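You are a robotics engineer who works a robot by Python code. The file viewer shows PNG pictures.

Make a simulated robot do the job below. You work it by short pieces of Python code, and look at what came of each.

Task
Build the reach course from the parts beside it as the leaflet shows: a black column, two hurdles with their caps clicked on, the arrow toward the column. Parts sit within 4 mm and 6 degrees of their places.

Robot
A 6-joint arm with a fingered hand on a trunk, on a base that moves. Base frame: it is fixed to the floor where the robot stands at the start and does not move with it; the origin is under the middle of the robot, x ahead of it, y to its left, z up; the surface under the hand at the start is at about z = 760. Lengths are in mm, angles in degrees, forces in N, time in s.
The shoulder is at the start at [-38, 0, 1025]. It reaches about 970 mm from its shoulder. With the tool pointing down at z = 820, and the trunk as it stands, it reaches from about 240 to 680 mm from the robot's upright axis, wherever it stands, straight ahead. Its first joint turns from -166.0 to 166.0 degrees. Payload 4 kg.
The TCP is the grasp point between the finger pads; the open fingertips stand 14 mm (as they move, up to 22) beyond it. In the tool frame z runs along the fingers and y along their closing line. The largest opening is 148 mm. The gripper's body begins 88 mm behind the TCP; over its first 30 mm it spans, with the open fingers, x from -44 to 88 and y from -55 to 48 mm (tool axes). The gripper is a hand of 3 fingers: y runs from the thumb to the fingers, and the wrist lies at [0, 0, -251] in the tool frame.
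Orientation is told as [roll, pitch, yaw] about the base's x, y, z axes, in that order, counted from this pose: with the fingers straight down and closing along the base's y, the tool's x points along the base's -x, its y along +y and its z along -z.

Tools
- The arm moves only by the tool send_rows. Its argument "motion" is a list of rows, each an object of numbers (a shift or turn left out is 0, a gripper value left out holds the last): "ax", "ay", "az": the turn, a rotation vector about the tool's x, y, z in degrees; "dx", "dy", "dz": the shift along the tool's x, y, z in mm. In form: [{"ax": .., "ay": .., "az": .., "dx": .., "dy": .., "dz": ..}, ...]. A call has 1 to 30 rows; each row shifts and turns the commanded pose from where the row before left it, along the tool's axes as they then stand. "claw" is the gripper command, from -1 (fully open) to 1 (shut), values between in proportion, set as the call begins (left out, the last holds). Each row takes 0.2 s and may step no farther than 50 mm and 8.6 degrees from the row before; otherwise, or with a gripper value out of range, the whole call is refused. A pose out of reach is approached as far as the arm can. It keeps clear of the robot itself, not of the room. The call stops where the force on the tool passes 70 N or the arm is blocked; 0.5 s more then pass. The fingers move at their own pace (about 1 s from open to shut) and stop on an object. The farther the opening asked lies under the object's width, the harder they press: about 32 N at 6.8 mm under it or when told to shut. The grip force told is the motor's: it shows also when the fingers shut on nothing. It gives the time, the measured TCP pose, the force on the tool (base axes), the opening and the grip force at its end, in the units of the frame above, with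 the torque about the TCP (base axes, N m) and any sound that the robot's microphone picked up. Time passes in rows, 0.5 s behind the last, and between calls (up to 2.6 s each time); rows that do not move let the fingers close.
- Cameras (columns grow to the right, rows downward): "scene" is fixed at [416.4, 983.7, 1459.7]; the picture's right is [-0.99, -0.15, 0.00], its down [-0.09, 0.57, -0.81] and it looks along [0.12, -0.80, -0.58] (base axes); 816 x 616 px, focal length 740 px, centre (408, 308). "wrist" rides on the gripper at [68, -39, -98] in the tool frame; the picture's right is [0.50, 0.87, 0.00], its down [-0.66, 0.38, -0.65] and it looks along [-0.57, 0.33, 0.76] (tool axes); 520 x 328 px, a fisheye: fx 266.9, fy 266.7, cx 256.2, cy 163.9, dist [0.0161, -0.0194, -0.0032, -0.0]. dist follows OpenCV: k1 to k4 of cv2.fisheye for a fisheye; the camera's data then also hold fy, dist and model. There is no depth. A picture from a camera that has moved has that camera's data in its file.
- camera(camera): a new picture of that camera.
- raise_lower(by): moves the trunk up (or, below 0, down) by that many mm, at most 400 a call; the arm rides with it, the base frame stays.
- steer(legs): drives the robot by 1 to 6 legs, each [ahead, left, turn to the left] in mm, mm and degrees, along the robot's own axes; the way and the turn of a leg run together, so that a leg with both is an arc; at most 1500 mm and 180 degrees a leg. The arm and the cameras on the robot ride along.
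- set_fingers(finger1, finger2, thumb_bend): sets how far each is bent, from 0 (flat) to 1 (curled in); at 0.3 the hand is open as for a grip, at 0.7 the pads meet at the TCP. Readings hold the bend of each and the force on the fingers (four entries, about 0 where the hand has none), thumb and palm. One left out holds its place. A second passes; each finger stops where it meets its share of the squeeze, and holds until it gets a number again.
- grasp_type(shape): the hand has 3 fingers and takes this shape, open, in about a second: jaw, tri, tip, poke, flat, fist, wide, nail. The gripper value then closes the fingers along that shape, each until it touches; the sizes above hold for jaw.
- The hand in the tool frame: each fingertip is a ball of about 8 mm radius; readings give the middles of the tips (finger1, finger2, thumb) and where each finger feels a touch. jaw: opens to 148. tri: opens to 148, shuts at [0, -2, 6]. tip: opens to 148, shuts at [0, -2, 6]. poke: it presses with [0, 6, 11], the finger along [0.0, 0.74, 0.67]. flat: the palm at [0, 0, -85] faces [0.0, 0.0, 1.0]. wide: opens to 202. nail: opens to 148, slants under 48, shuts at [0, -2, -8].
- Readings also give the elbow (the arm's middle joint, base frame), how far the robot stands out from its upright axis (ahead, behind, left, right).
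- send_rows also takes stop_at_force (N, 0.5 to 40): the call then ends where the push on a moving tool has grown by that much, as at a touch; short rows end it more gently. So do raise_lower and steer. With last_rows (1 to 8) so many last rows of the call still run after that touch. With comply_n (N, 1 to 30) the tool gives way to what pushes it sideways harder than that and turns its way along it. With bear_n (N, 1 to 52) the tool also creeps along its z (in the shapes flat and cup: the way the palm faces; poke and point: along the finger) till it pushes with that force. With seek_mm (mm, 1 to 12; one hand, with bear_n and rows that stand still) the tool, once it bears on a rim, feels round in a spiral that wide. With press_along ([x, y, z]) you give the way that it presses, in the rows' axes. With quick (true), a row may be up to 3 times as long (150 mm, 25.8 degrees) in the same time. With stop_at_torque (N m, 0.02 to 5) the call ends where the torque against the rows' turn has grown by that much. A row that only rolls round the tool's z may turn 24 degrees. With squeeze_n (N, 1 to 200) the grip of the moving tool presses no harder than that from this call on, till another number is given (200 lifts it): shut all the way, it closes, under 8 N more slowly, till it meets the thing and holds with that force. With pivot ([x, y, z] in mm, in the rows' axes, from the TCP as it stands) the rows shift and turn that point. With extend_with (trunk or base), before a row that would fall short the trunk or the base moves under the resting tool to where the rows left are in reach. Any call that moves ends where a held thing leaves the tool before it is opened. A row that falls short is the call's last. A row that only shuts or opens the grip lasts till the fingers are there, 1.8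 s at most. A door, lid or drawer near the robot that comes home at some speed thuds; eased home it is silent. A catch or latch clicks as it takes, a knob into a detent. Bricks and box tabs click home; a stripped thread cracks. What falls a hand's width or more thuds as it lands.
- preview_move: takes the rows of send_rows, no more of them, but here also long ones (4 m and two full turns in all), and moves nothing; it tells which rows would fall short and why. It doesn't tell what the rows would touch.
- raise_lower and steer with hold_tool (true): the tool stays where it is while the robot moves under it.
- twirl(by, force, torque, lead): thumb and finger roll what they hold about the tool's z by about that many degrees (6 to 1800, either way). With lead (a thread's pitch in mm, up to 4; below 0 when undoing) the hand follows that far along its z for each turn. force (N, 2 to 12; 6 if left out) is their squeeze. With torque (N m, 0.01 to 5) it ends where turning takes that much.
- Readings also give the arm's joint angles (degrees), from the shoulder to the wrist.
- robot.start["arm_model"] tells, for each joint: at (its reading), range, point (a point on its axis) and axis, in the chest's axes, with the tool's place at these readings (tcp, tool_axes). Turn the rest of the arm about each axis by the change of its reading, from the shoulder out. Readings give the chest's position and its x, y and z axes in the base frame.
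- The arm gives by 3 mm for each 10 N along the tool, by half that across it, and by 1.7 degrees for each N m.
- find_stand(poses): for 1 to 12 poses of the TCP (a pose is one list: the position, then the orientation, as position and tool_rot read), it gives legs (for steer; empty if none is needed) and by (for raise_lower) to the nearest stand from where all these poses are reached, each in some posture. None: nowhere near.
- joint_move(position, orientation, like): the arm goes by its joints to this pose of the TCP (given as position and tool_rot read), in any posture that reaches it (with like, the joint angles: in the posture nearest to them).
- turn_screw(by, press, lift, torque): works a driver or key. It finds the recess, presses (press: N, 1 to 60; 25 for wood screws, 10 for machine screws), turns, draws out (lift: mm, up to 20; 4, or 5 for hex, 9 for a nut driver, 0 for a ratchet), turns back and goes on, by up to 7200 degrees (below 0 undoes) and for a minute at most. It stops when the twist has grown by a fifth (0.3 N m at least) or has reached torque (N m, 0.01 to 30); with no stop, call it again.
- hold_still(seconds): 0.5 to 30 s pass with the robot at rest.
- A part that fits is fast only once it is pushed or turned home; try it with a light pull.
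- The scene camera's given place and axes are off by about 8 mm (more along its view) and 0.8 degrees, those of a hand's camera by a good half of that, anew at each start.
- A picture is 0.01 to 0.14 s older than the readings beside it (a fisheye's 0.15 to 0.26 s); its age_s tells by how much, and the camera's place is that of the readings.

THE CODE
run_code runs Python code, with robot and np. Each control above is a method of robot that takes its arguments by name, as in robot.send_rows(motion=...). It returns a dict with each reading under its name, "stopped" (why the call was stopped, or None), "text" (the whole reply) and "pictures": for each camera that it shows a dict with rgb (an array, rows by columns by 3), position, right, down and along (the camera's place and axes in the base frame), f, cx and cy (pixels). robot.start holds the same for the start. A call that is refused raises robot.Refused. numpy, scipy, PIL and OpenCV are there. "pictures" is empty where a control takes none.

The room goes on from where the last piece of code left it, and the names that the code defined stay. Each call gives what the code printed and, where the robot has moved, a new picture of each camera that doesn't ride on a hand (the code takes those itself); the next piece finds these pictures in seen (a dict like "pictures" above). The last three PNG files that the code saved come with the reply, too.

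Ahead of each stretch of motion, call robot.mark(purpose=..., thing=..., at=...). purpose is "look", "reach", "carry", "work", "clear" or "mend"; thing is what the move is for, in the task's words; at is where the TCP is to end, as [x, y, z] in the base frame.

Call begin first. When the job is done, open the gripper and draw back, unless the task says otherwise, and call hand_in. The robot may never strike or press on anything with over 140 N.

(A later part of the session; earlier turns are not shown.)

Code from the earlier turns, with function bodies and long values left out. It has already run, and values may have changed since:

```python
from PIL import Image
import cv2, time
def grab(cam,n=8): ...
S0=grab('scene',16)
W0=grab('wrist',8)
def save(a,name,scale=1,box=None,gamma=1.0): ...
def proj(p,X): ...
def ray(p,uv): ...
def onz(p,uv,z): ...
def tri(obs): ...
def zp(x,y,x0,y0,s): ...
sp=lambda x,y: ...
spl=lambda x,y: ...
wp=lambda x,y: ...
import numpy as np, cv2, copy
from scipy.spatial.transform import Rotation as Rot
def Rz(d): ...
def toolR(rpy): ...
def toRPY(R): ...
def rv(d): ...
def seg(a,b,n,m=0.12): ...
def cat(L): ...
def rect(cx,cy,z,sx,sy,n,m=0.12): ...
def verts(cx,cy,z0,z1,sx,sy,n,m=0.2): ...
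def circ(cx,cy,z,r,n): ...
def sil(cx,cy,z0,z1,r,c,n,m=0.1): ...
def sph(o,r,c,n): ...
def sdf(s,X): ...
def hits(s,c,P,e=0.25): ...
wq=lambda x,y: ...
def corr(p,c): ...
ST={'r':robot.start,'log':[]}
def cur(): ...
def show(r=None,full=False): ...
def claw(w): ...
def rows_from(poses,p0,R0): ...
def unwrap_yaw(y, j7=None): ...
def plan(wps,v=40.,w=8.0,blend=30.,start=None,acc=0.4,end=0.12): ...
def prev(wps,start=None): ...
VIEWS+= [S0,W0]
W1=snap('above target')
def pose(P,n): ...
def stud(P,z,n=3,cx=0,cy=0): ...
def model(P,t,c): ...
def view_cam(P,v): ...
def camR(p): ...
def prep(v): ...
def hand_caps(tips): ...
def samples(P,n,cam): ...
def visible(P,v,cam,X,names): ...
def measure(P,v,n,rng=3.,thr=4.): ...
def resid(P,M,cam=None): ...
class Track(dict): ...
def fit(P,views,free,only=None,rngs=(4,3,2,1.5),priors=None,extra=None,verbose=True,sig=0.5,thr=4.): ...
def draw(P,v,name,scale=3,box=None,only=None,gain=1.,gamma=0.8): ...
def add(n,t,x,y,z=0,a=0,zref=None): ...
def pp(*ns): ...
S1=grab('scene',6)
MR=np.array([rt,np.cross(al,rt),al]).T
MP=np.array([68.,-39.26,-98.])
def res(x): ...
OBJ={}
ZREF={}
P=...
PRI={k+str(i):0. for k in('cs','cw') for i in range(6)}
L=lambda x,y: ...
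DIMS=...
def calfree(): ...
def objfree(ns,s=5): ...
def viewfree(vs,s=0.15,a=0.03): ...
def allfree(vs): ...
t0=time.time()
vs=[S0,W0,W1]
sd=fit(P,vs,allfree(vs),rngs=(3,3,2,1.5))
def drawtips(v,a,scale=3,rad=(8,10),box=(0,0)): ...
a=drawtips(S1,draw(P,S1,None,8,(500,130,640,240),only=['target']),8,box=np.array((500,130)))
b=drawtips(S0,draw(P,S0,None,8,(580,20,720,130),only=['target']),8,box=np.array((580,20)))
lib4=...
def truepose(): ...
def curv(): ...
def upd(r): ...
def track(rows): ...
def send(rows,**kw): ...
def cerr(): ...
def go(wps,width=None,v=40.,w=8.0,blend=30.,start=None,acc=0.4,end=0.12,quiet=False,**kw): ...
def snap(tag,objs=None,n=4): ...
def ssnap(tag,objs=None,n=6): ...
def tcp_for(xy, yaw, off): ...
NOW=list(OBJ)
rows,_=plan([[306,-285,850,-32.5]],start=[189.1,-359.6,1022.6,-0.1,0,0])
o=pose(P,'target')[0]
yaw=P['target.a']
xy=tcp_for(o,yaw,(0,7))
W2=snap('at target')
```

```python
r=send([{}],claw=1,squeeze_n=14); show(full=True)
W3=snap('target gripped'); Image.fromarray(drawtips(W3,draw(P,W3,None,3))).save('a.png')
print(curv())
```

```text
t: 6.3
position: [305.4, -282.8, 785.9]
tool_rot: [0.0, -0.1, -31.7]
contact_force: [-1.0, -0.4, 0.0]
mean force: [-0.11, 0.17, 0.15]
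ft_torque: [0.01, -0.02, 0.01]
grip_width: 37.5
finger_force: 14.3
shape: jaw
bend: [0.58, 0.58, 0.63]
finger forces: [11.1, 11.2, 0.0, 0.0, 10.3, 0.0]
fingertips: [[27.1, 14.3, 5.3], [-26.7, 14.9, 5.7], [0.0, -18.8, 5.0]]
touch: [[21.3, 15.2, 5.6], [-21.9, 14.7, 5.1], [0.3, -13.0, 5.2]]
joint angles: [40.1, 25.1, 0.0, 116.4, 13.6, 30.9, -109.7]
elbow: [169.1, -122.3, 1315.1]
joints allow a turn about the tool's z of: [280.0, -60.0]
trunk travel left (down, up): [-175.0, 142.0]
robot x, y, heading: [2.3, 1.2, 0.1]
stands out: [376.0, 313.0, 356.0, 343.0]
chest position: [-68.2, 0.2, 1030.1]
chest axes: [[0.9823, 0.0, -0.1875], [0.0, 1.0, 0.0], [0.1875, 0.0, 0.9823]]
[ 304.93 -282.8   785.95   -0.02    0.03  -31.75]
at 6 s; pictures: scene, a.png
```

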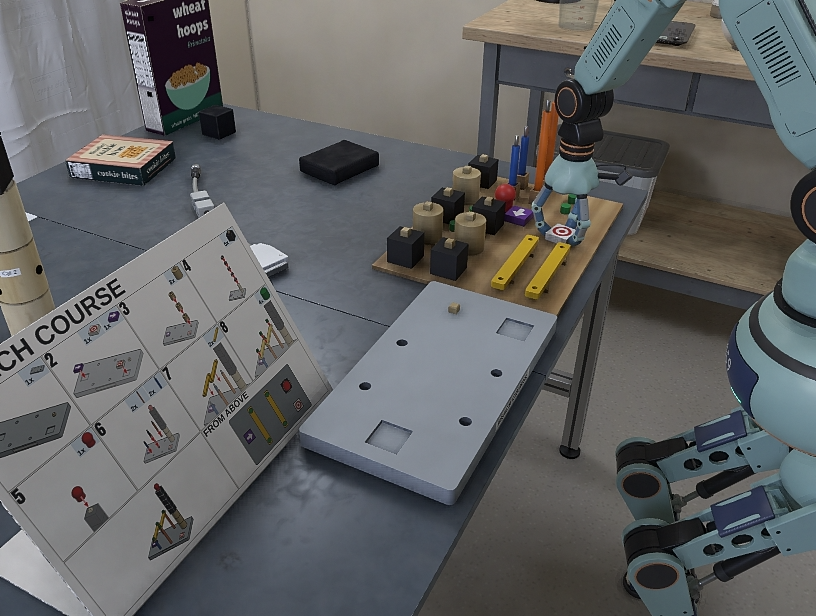

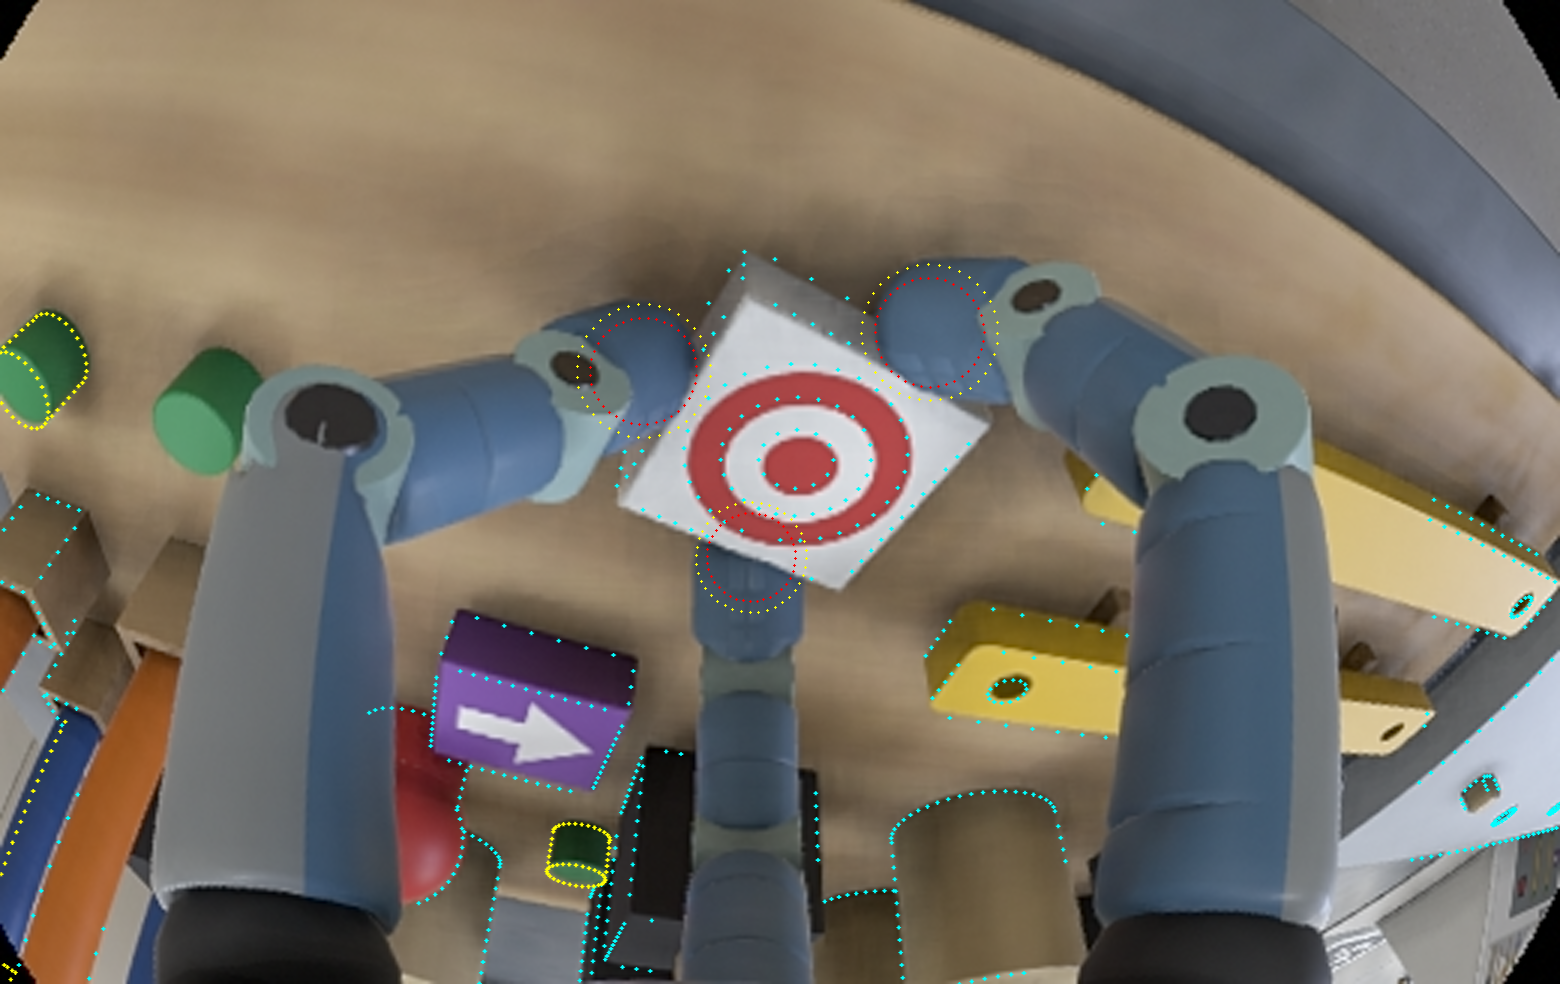

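```python
def plate_pt(x,y):
    o,R=pose(P,'plate'); return o+R@np.array([x,y,0.])
pk=plate_pt(P['pl.tx'],P['pl.ty']); ya=P['plate.a']; xy=tcp_for(pk,ya,(0,8.3)); print(pk,xy)
robot.mark(purpose='carry',thing='target tile',at=[*xy,803])
c=curv()
r=go([[c[0],c[1],850,c[5]],[*xy,850,ya],[*xy,838,ya]],blend=[40,25])
NOW.remove('target')
W4=snap('above target pocket'); 
def inhand(n,t,v,off,dyaw=0):
    o=v['tcp']+v['Rt']@np.array(off,float); add(n,t,*o,toRPY(v['Rt'])[2]+dyaw); P[n+'.rx']=0.;P[n+'.ry']=0.; v['objs'].append(n)
inhand('targetH','target',W4,(0,8.3,16.3))
draw(P,W4,'a.png',3)
```

```text
[387.91  50.34 789.52] [385.27  42.47]
t 9.4 pos [384.3, 43.9, 837.5] rot [-0.1, -0.2, -18.4] F [-0.8, -0.2, -0.8] T [0.03, 0.0, -0.01] w 36.9 ff 13.9 stop None
   tips [[27.1, 14.3, 5.3], [-26.7, 14.9, 5.7], [0.0, -18.8, 5.0]] bend [0.58, 0.58, 0.63] fforces [12.5, 12.7, 0.0, 0.0, 8.6, 0.1] J [-6.4, 14.4, 0.0, 119.5, -2.3, 35.2, -63.5]
   + touch: [[22.1, 14.8, 4.5], [-22.2, 14.8, 4.7], [-0.4, -11.6, 4.7]] | joints allow a turn about the tool's z of: [230.0, -110.0]
   true [384.96  44.51 837.37  -0.02  -0.15 -18.44] err [-0.31  2.04 -0.63 -0.02 -0.15  0.09] rows 13 vs cmd [-0.    0.8   1.13  0.13 -0.07 -0.14]
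at 9 s; pictures: scene, a.png
```

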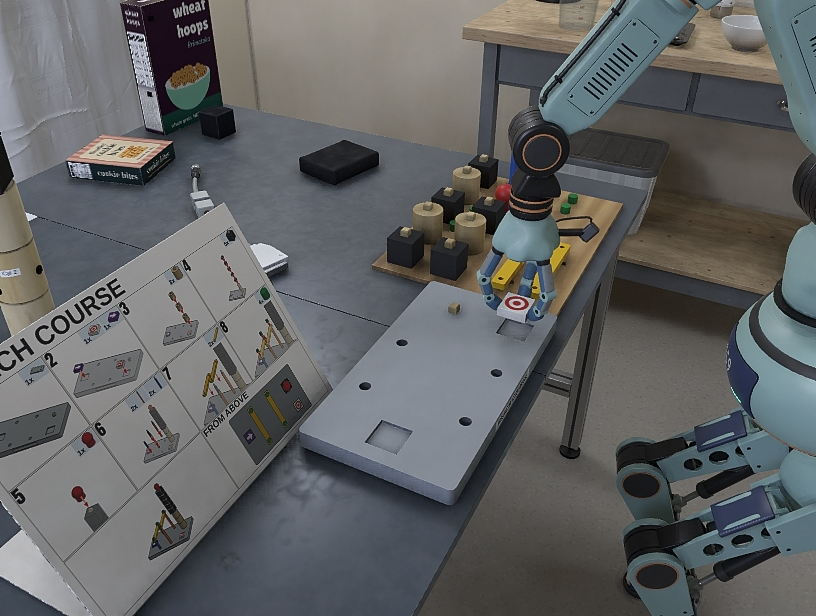

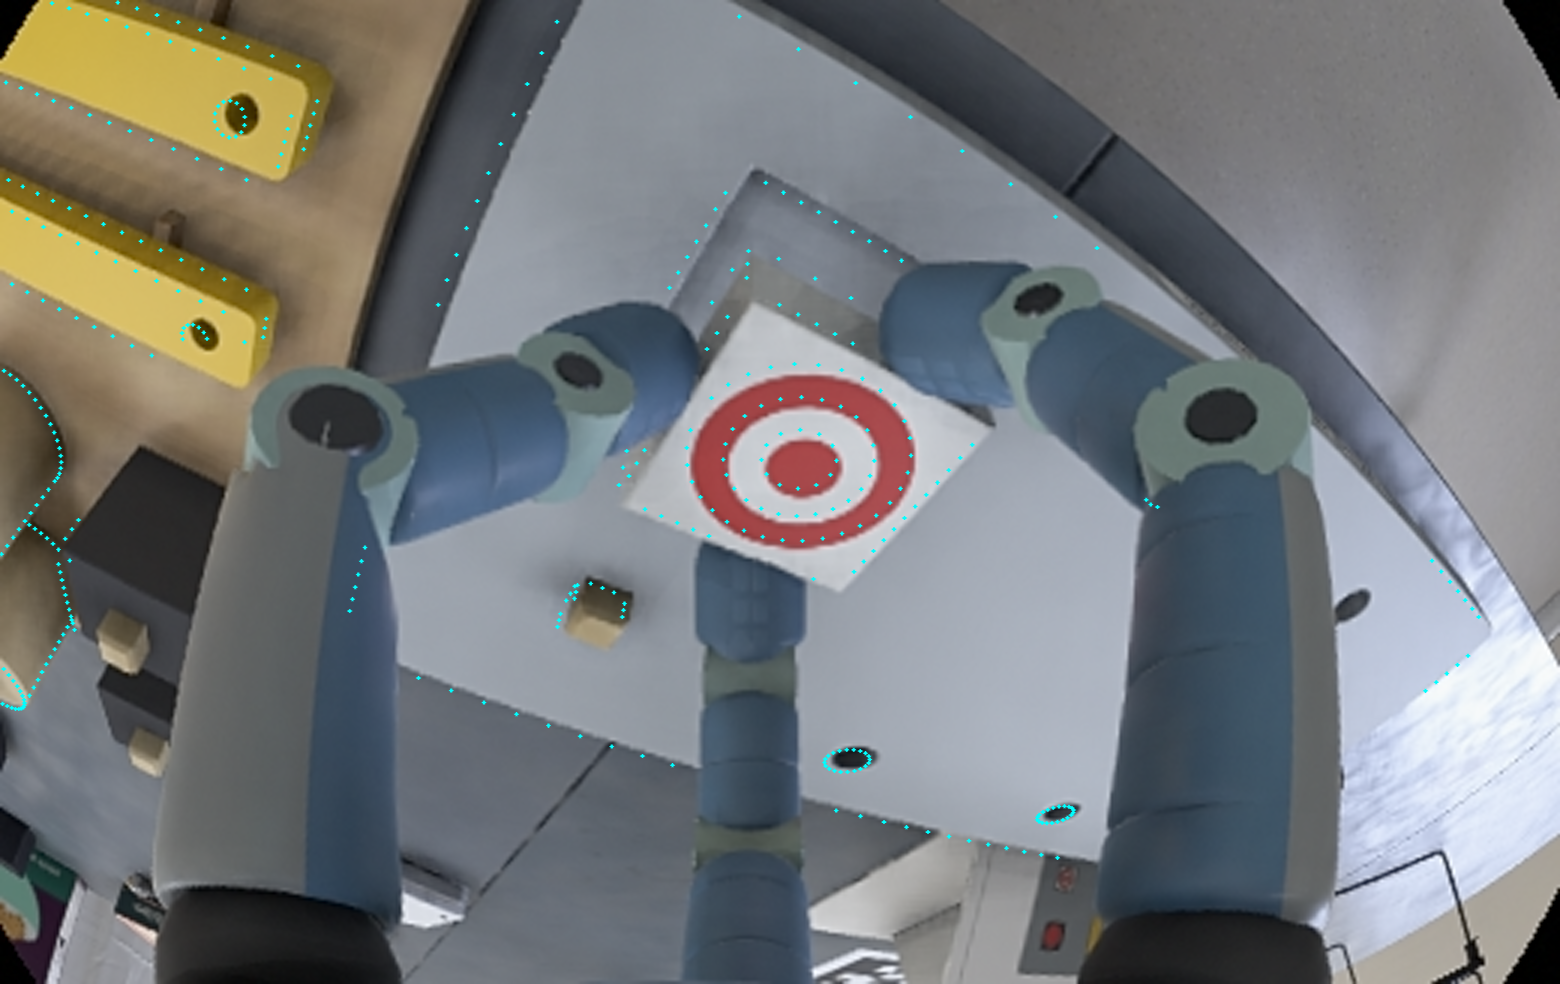

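```python
P['targetH.z']+=2
vf=viewfree([W4],3,0.3)
fit(P,[W4],vf,only=[n for n in W4['objs'] if n!='targetH'],rngs=(6,4,2),priors={k:0 for k in vf}); print({k:round(P[k],2) for k in vf})
def hfree(n,s=4,a=3): return {n+'.x':s,n+'.y':s,n+'.z':s,n+'.a':a,n+'.rx':a,n+'.ry':a}
fit(P,[W4],hfree('targetH'),only=['targetH'],rngs=(5,3,2))
vs=[S0,W0,W1,W2,W4]
f=allfree(vs); f.update(hfree('targetH'))
sd=fit(P,vs,f,rngs=(3,3,2,1.5))
def rep(vs):
    print({k:(round(float(P[k]),2),round(float(sd[k]),2)) for k in list(calfree())+['zb','zbar']})
    print({k:round(float(P[k]),2) for k in DIMS})
    for v in vs:
        if v['kind']!='scene': print(v['tag'],np.array([P['%s:%d'%(v['tag'],i)] for i in range(6)]))
rep(vs); pp('plate','target','targetH','arrow','cylF','barA')
draw(P,W4,'a.png',3); save(W4['rgb'],'b.png',12,(170,175,230,230))
```

```text
view above target pocket n 289 med|r| 0.11
{'above target pocket:0': np.float64(0.79), 'above target pocket:1': np.float64(-2.49), 'above target pocket:2': np.float64(0.96), 'above target pocket:3': np.float64(-0.09), 'above target pocket:4': np.float64(-0.05), 'above target pocket:5': np.float64(0.0)}
  view above target pocket n 110 med|r| 0.22
  view S0 n 1990 med|r| 0.12
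  view start n 1582 med|r| 0.13
  view above target n 1076 med|r| 0.13
  view at target n 671 med|r| 0.13
  view above target pocket n 397 med|r| 0.11
{'cs0': (5.28, 0.99), 'cs3': (0.58, 0.03), 'cw0': (2.61, 0.45), 'cw3': (0.18, 0.03), 'cs1': (-5.52, 1.89), 'cs4': (0.13, 0.04), 'cw1': (2.7, 1.47), 'cw4': (0.39, 0.03), 'cs2': (8.32, 1.79), 'cs5': (-0.35, 0.03), 'cw2': (3.97, 1.7), 'cw5': (-0.52, 0.03), 'zb': (768.39, 2.2), 'zbar': (776.19, 2.2)}
{'stud.s': 13.86, 'stud.h': 11.0, 'tile.s': 43.31, 'tile.h': 15.48, 'tg.r1': 5.93, 'tg.r2': 11.83, 'tg.r3': 17.64, 'cube.s': 49.09, 'cube.h': 49.32, 'cyl.r': 27.94, 'cyl.h': 59.18, 'knob.r': 16.67, 'knob.h': 31.46, 'knob.R': 20.64, 'cap.r': 9.74, 'cap.h': 15.1, 'post.r': 7.89, 'orange.h': 191.58, 'blue.h': 113.66, 'pin.r': 4.04, 'pin.h': 22.0, 'hold.s': 22.26, 'hold.h': 29.65, 'bar.l': 179.71, 'bar.w': 23.8, 'bar.h': 11.49, 'bar.d': 149.85, 'bar.r': 4.33, 'pl.w': 219.57, 'pl.l': 399.46, 'pl.sx': 39.94, 'pl.sy': -134.9, 'pl.tx': -61.98, 'pl.ty': -134.72, 'pl.ay': 154.96, 'pl.p': 45.84, 'pl.y1': -25.12, 'pl.y2': 84.78, 'pl.hr': 8.05}
start [-0.03  0.05  0.19  0.03 -0.03  0.03]
above target [-0.15  0.32 -0.34  0.01  0.06 -0.03]
at target [ 0.19 -0.27 -0.13  0.02 -0.    0.01]
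above target pocket [-0.01 -0.11  0.28 -0.04 -0.02 -0.  ]
  plate      [487.19 161.74 788.57] yaw -18.30 tilt 0.00 0.00
  target     [ 308.63 -275.04  768.39] yaw -31.23 tilt 0.00 0.00
  targetH    [388.23  53.4  821.14] yaw -18.35 tilt -1.98 -0.51
  arrow      [ 391.46 -340.71  768.39] yaw -22.84 tilt 0.00 0.00
  cylF       [ 478.63 -214.26  768.39] yaw -17.75 tilt 0.00 0.00
  barA       [ 391.58 -159.13  776.19] yaw 71.76 tilt 0.00 0.00
at 9 s; pictures: a.png, b.png
```

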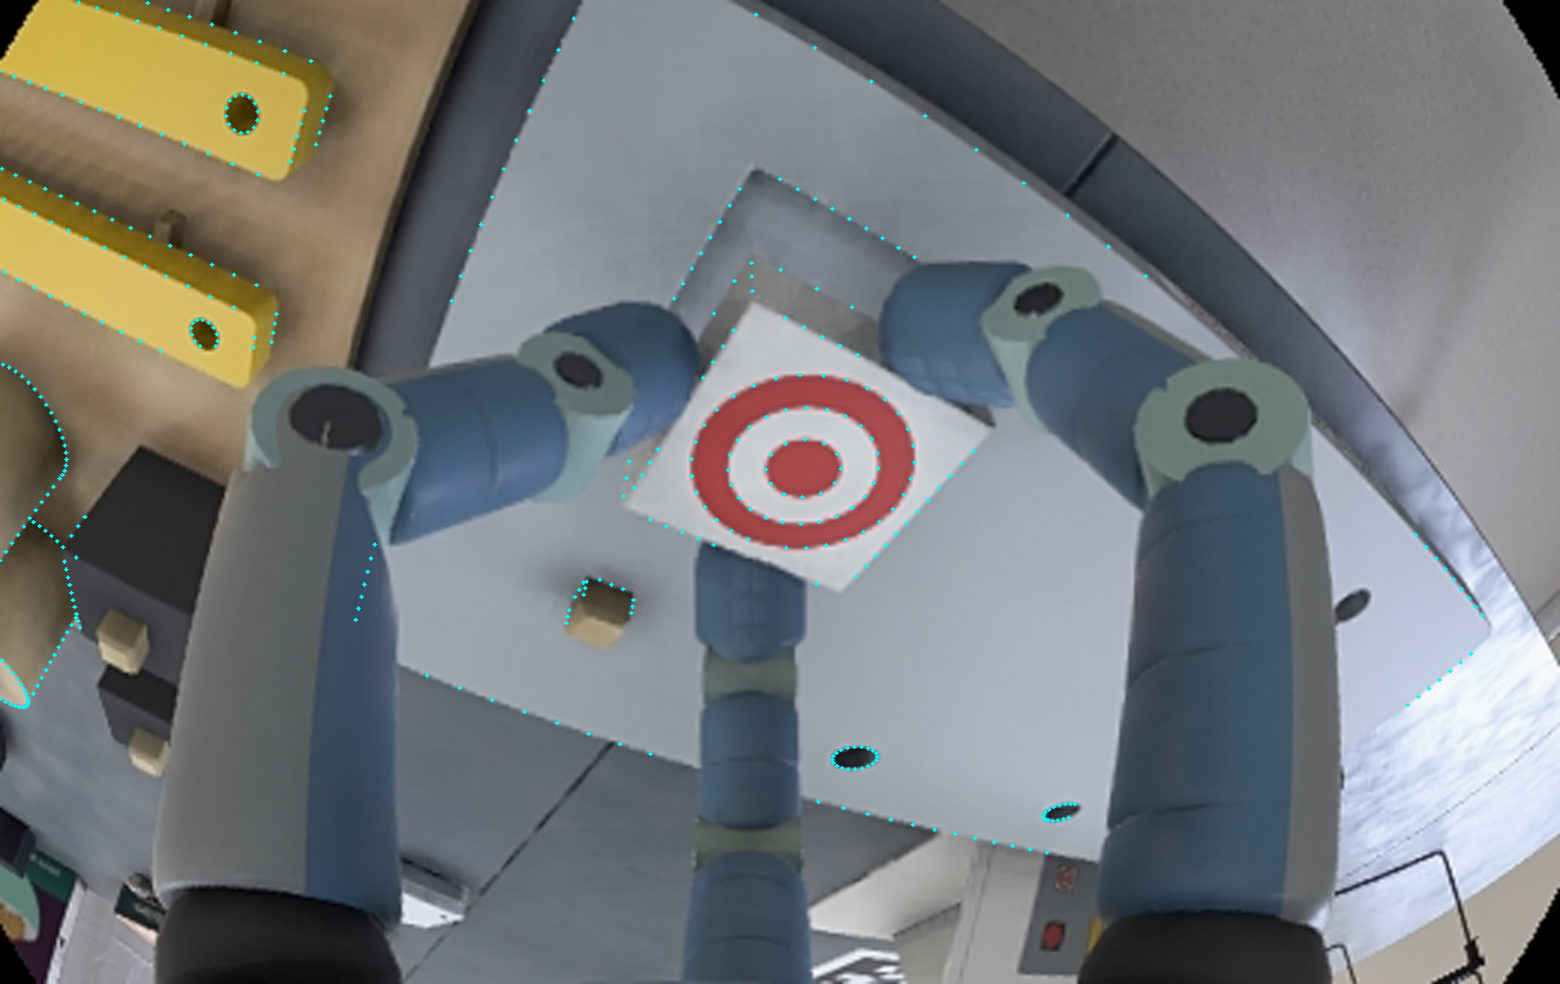

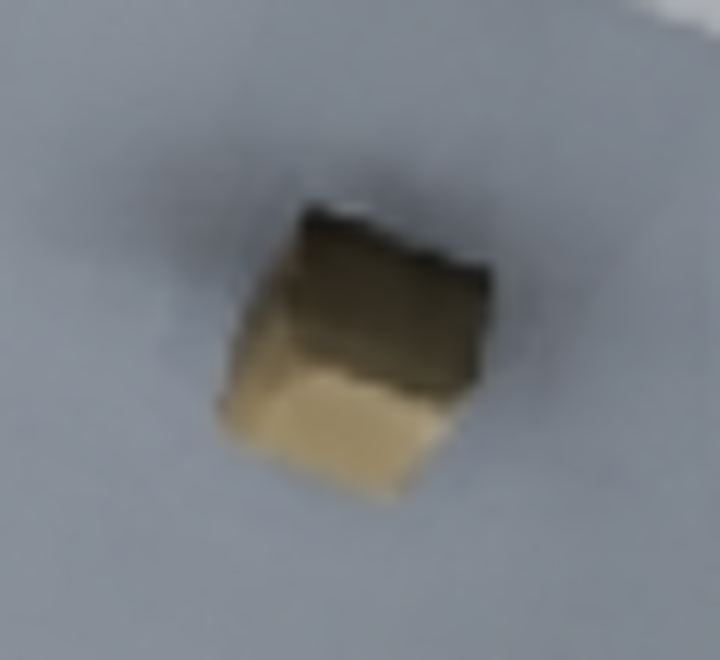

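```python
def hold_from(n,v):
    e=np.array([P.get('%s:%d'%(v['tag'],i),0.) for i in range(6)])
    o,R=pose(P,n); Rt=rv(e[3:])@v['Rt']; return Rt.T@(o-v['tcp']-e[:3]),Rt.T@R
def tool_for(H,o,a,level=True,ref=None):
    """tool pose vector that puts the held thing's origin at o with yaw a"""
    Rt=Rz(a)@H[1].T
    e=toRPY(Rt)
    if not level: e[:2]=0; Rt=toolR(e)
    ref=curv()[5] if ref is None else ref; e[2]+=360*np.round((ref-e[2])/360)
    return np.r_[np.array(o)-Rt@H[0],e]
def held_now(H):
    v=curv(); R=toolR(v[3:]); return v[:3]+R@H[0],Rot.from_matrix(R@H[1]).as_euler('xyz',degrees=True)
H=hold_from('targetH',W4); print(H[0])
pk=plate_pt(P['pl.tx'],P['pl.ty']); print(pk)
T=tool_for(H,pk+[0,0,4],P['plate.a'],level=False); print(T)
r=go([T],v=20)
print(held_now(H),held_now(H)[0]-pk)
```

```text
[-0.2   9.58 16.5 ]
[386.05  53.29 788.57]
[382.83  44.26 809.07   0.     0.   -18.39]
t 10.5 pos [383.9, 43.1, 808.5] rot [0.0, -0.2, -18.5] F [-0.7, -0.5, 0.0] T [0.0, -0.02, -0.03] w 36.8 ff 14.1 stop None
   tips [[27.1, 14.3, 5.3], [-25.7, 16.2, 4.2], [0.0, -18.8, 5.0]] bend [0.58, 0.58, 0.64] fforces [13.8, 14.0, 0.0, 0.1, 8.3, 0.1] J [-6.3, 17.8, 0.0, 120.3, -2.5, 31.0, -63.2]
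   + touch: [[22.3, 15.7, 5.1], [-21.4, 15.9, 5.4], [0.6, -11.7, 4.2]] | joints allow a turn about the tool's z of: [230.0, -110.0]
   true [383.21  43.28 810.94  -0.06  -0.07 -18.45] err [ 0.38 -0.98  1.87 -0.06 -0.07 -0.07] rows 4 vs cmd [ 0.41 -0.1   3.    0.05 -0.12 -0.2 ]
(array([386.45,  52.29, 794.43]), array([ -1.99,  -0.39, -18.35])) [ 0.4  -1.01  5.86]
at 11 s; pictures: scene
```

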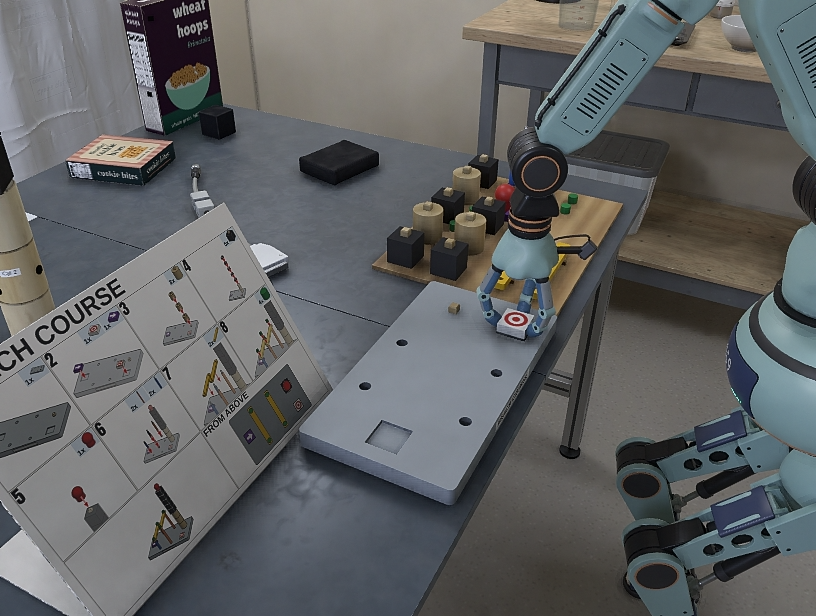

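```python
for i in range(3):
    q=robot.camera(camera='wrist'); p=q['pictures']['wrist']; Rt=camR(p)@MR.T; print(p['position']-Rt@MP,toRPY(Rt),p['age_s'],q['taken'])
W5=snap('over pocket'); 
def place_held(n,t,v,H):
    o=v['tcp']+v['Rt']@H[0]; e=Rot.from_matrix(v['Rt']@H[1]).as_euler('xyz',degrees=True); add(n,t,*o,e[2]); P[n+'.rx'],P[n+'.ry']=e[:2]
    if n not in v['objs']: v['objs'].append(n)
place_held('targetH2','target',W5,H)
vf=viewfree([W5],2,0.2)
fit(P,[W5],vf,only=NOW,rngs=(5,3,2),priors={k:0 for k in vf}); print(W5['tcp'],np.array([P[k] for k in vf]))
fit(P,[W5],hfree('targetH2'),only=['targetH2'],rngs=(5,3,2)); pp('targetH2'); print(pose(P,'targetH2')[0]-pk, hold_from('targetH2',W5)[0])
draw(P,W5,'a.png',3)
```

```text
[383.21  43.28 810.94] [ -0.06  -0.07 -18.45] 0.225 
[383.21  43.28 810.94] [ -0.06  -0.07 -18.45] 0.225 
[383.21  43.28 810.94] [ -0.06  -0.07 -18.45] 0.225 
  view over pocket n 216 med|r| 0.10
[383.21  43.28 810.94] [-0.24  0.55 -0.27  0.05 -0.09 -0.03]
  view over pocket n 103 med|r| 0.12
  targetH2   [386.25  53.22 794.14] yaw -17.92 tilt -1.89 -0.37
[ 0.2  -0.08  5.57] [-0.1   9.93 16.53]
at 11 s; pictures: a.png
```

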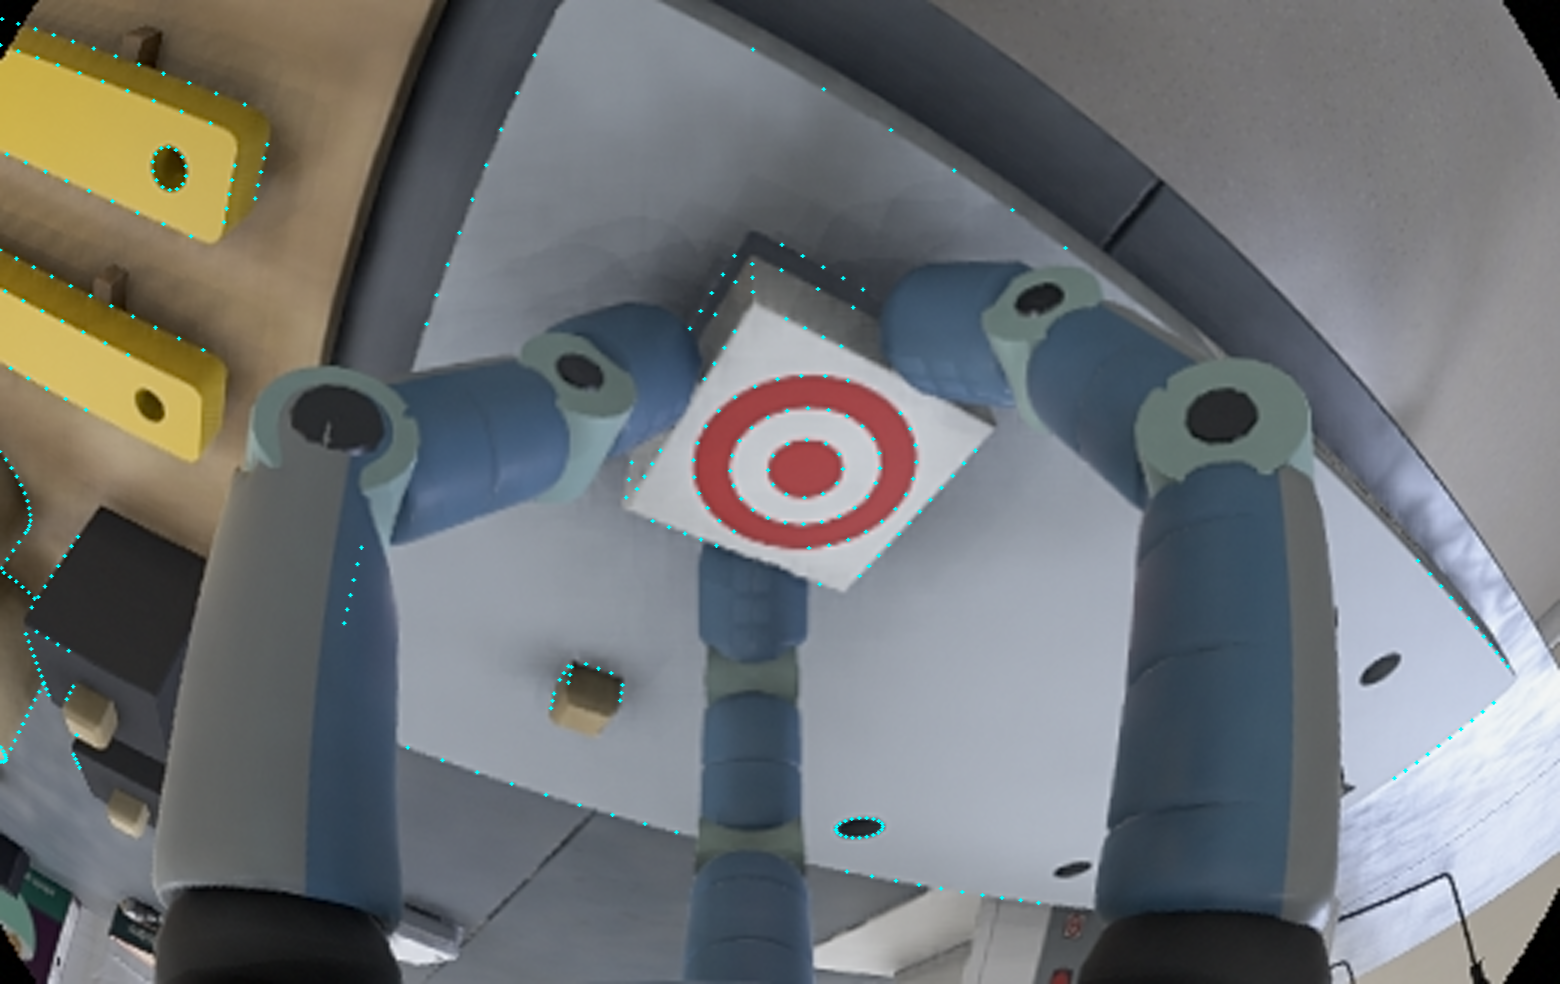

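```python
r=upd(robot.hold_still(seconds=0.5)); show(r); print(curv(),cerr())
W5=snap('over pocket b'); place_held('targetH2','target',W5,H)
vf=viewfree([W5],2,0.2)
fit(P,[W5],vf,only=NOW,rngs=(5,3,2),priors={k:0 for k in vf}); print(W5['tcp'],np.array([P[k] for k in vf]))
fit(P,[W5],hfree('targetH2'),only=['targetH2'],rngs=(5,3,2)); pp('targetH2'); print(pose(P,'targetH2')[0]-pk, hold_from('targetH2',W5)[0])
```

```text
t 11.0 pos [383.9, 43.1, 808.8] rot [0.0, -0.2, -18.5] F [0.2, -0.7, -0.1] T [0.01, -0.01, 0.03] w 36.8 ff 13.4 stop None
   tips [[27.1, 14.3, 5.3], [-25.7, 16.2, 4.2], [0.0, -18.8, 5.0]] bend [0.58, 0.58, 0.64] fforces [13.9, 13.9, 0.1, 0.1, 8.3, 0.0] J [-6.3, 17.8, 0.0, 120.3, -2.5, 31.0, -63.2]
   + mean force: [0.41, 0.63, -0.4] | touch: [[22.6, 14.4, 5.4], [-21.6, 16.0, 4.7], [-0.1, -12.7, 5.2]]
[383.19  43.31 811.21  -0.04  -0.11 -18.44] [ 0.39 -0.08  3.26  0.06 -0.17 -0.19]
  view over pocket b n 207 med|r| 0.11
[383.19  43.31 811.21] [-0.17  0.54 -2.59  0.04 -0.09 -0.04]
  view over pocket b n 100 med|r| 0.12
  targetH2   [386.26  53.19 792.18] yaw -17.88 tilt -1.95 -0.42
[ 0.21 -0.1   3.61] [-0.05  9.88 16.44]
at 11 s; pictures: scene
```

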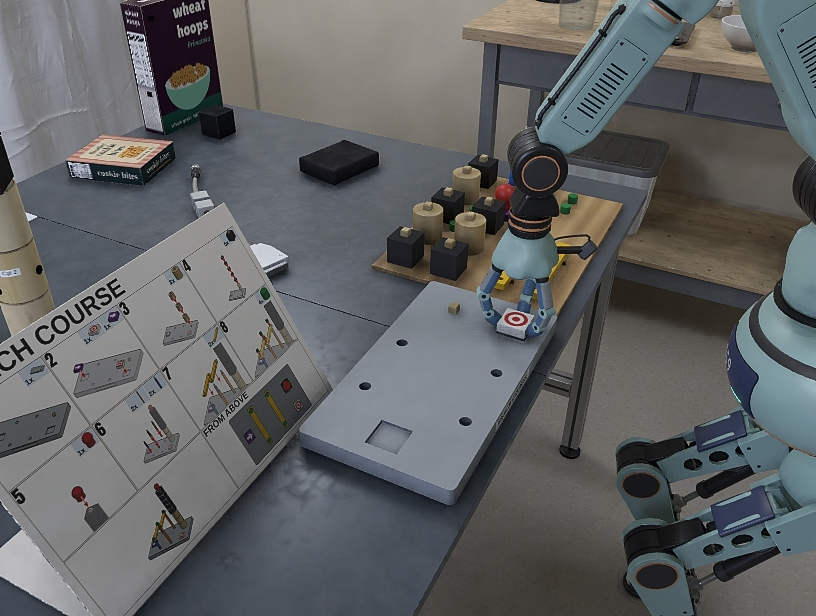

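```python
lib5=r'''
def curv():
    if ST.get('cv') is None:
        r=ST['r']; a=np.r_[r['position'],r['tool_rot']].astype(float); a[5]=unwrap_yaw(a[5])
        p,R=truepose(); v=np.r_[p,toRPY(R)]; v[5]=unwrap_yaw(v[5])
        ST['cv']=np.where(np.abs(a-v)<[1.6,1.6,1.2,.4,.4,.4],(a+v)/2,a)
    return ST['cv'].copy()
def go(wps,width=None,v=40.,w=8.0,blend=30.,start=None,acc=0.4,end=0.12,quiet=False,settle=1,**kw):
    rows,Q=plan(wps,v,w,blend,start,acc,end); rows=rows+[{}]*settle
    if width is not None: kw['claw']=claw(width)
    while rows:
        r=send(rows[:30],**kw); rows=rows[30:]
        if r['stopped']: break
    if not quiet: show(r); print('   est',curv(),'err',curv()-Q[-1],'rows',len(Q))
    return r
def snap(tag,objs=None,n=4):
    p=grab('wrist',n); p['tag']=tag; p['kind']='wrist'; p['rd']=dict(ST['log'][-1]); p['objs']=list(objs if objs is not None else NOW)
    v=curv(); Rt=toolR(v[3:]); p['position']=v[:3]+Rt@MP; p['right'],p['down'],p['along']=(Rt@MR).T
    prep(p); VIEWS.append(p); return p
def wrow(d,turn=(0,0,0)):
    """a row from a shift and a turn in base axes"""
    R=toolR(curv()[3:]); d=R.T@np.array(d,float); a=R.T@np.array(turn,float)
    return dict(dx=float(d[0]),dy=float(d[1]),dz=float(d[2]),ax=float(a[0]),ay=float(a[1]),az=float(a[2]))
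def viewfree(vs,s=0.5,a=0.08): return {'%s:%d'%(v['tag'],i):(s if i<3 else a) for v in vs if v['kind']!='scene' for i in range(6)}
def locate(v,only=None,s=1.5,a=0.15,rngs=(5,3,2)):
    vf=viewfree([v],s,a); fit(P,[v],vf,only=only or [n for n in NOW if n in v['objs']],rngs=rngs,priors={k:0 for k in vf})
    e=np.array([P[k] for k in vf]); print('  view offset',e); return e
'''
open('lib5.py','w').write(lib5); exec(lib5)
ST['cv']=None
rows=[wrow([-0.2,0.1,-2],[0,0,-0.4])]+[wrow([0,0,-2])]*4
r=send(rows,stop_at_force=4); show(r)
W6=snap('in pocket'); place_held('targetH2','target',W6,hold_from('targetH2',W5)); locate(W6)
fit(P,[W6],hfree('targetH2'),only=['targetH2'],rngs=(5,3,2)); pp('targetH2'); print(pose(P,'targetH2')[0]-pk, hold_from('targetH2',W6)[0])
draw(P,W6,'a.png',3)
```

```text
t 12.3 pos [383.2, 42.6, 804.3] rot [0.0, -0.2, -18.5] F [0.9, -0.1, 0.0] T [0.01, 0.02, -0.01] w 36.3 ff 14.0 stop stopped in row 4: the force on the tool changed by as much as was asked; the commanded pose now lies on the row's line, as far along as the tool got
   tips [[27.1, 14.3, 5.3], [-25.7, 16.2, 4.2], [0.0, -18.8, 5.0]] bend [0.58, 0.58, 0.64] fforces [14.6, 14.2, 0.0, 0.1, 7.1, 0.0] J [-6.2, 18.3, 0.0, 120.5, -2.4, 30.3, -63.4]
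   + touch: [[21.4, 14.7, 4.9], [-21.5, 16.2, 4.3], [0.9, -11.9, 5.2]] | joints allow a turn about the tool's z of: [230.0, -110.0] | stopped in row 4: the force on the tool changed by as much as was asked; the commanded pose now lies on the row's line, as far along as the tool got
  view in pocket n 217 med|r| 0.09
  view offset [-0.03 -0.34 -0.04  0.04 -0.    0.01]
  view in pocket n 102 med|r| 0.10
  targetH2   [386.03  52.4  787.63] yaw -18.11 tilt -1.58 -0.20
[-0.02 -0.89 -0.95] [-0.24 10.1  16.56]
at 12 s; pictures: scene, a.png
```

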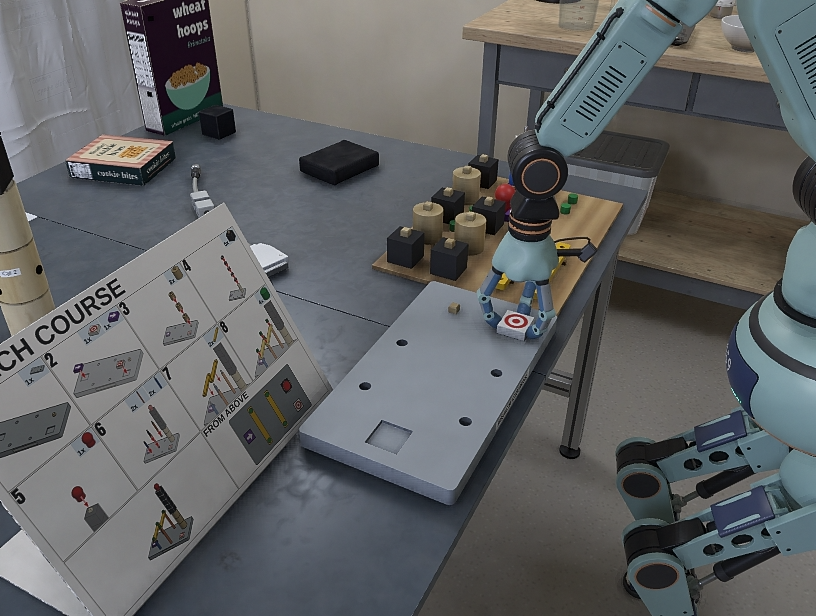

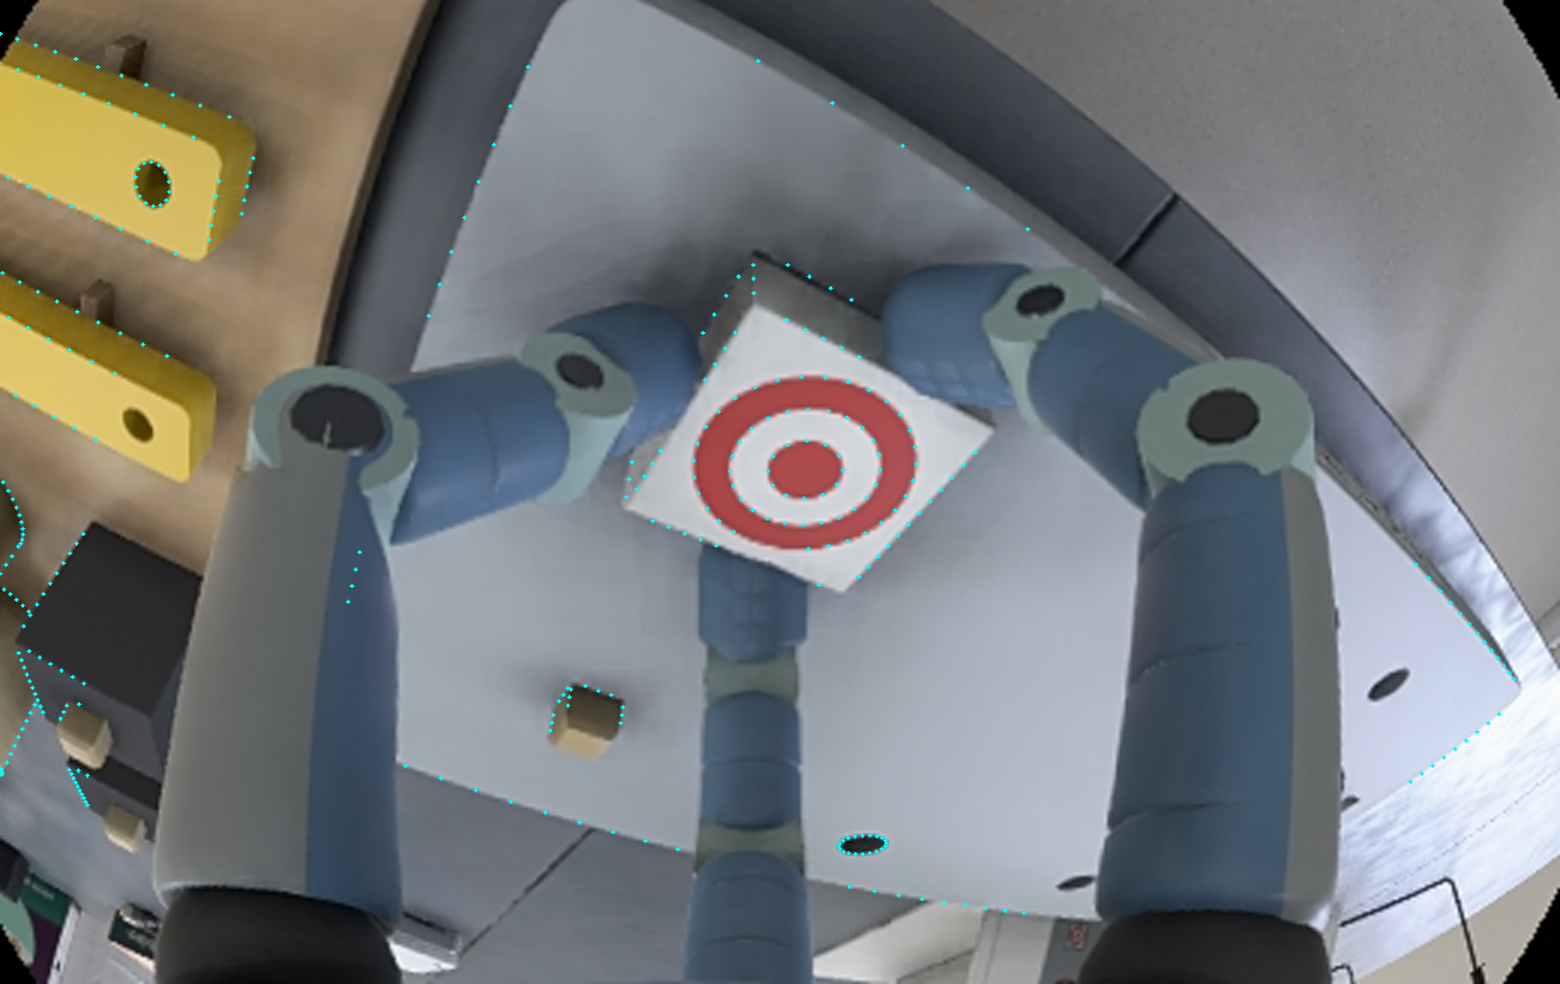

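```python
r=send([wrow([0.1,0.9,-0.8]),wrow([0,0,-1.6]),{},{}]); show(r)
W6=snap('in pocket2'); place_held('targetH2','target',W6,hold_from('targetH2',VIEWS[-2])); locate(W6)
fit(P,[W6],hfree('targetH2'),only=['targetH2'],rngs=(5,3,2)); pp('targetH2'); print(pose(P,'targetH2')[0]-pk, hold_from('targetH2',W6)[0])
save(W6['rgb'],'a.png',8,(170,70,370,210))
```

```text
t 13.3 pos [382.3, 44.8, 804.5] rot [0.2, -0.2, -18.4] F [-1.2, -0.6, 5.4] T [0.07, 0.04, 0.03] w 36.3 ff 13.8 stop None
   tips [[26.4, 15.6, 5.1], [-25.7, 16.2, 4.2], [0.0, -18.8, 5.0]] bend [0.58, 0.57, 0.64] fforces [18.6, 16.3, 0.0, 0.0, 7.6, 0.0] J [-6.2, 18.3, 0.0, 120.6, -2.3, 30.2, -63.5]
   + mean force: [0.4, -0.64, 5.63] | touch: [[21.8, 14.8, 7.2], [-23.6, 15.8, 6.3], [-0.4, -11.8, 4.8]] | joints allow a turn about the tool's z of: [230.0, -110.0]
  view in pocket2 n 227 med|r| 0.10
  view offset [ 0.17 -1.04 -0.29 -0.05  0.01 -0.05]
  view in pocket2 n 100 med|r| 0.11
  targetH2   [385.74  53.15 787.37] yaw -18.29 tilt -0.63 -0.00
[-0.31 -0.14 -1.2 ] [-0.34 10.16 16.53]
at 13 s; pictures: scene, a.png
```

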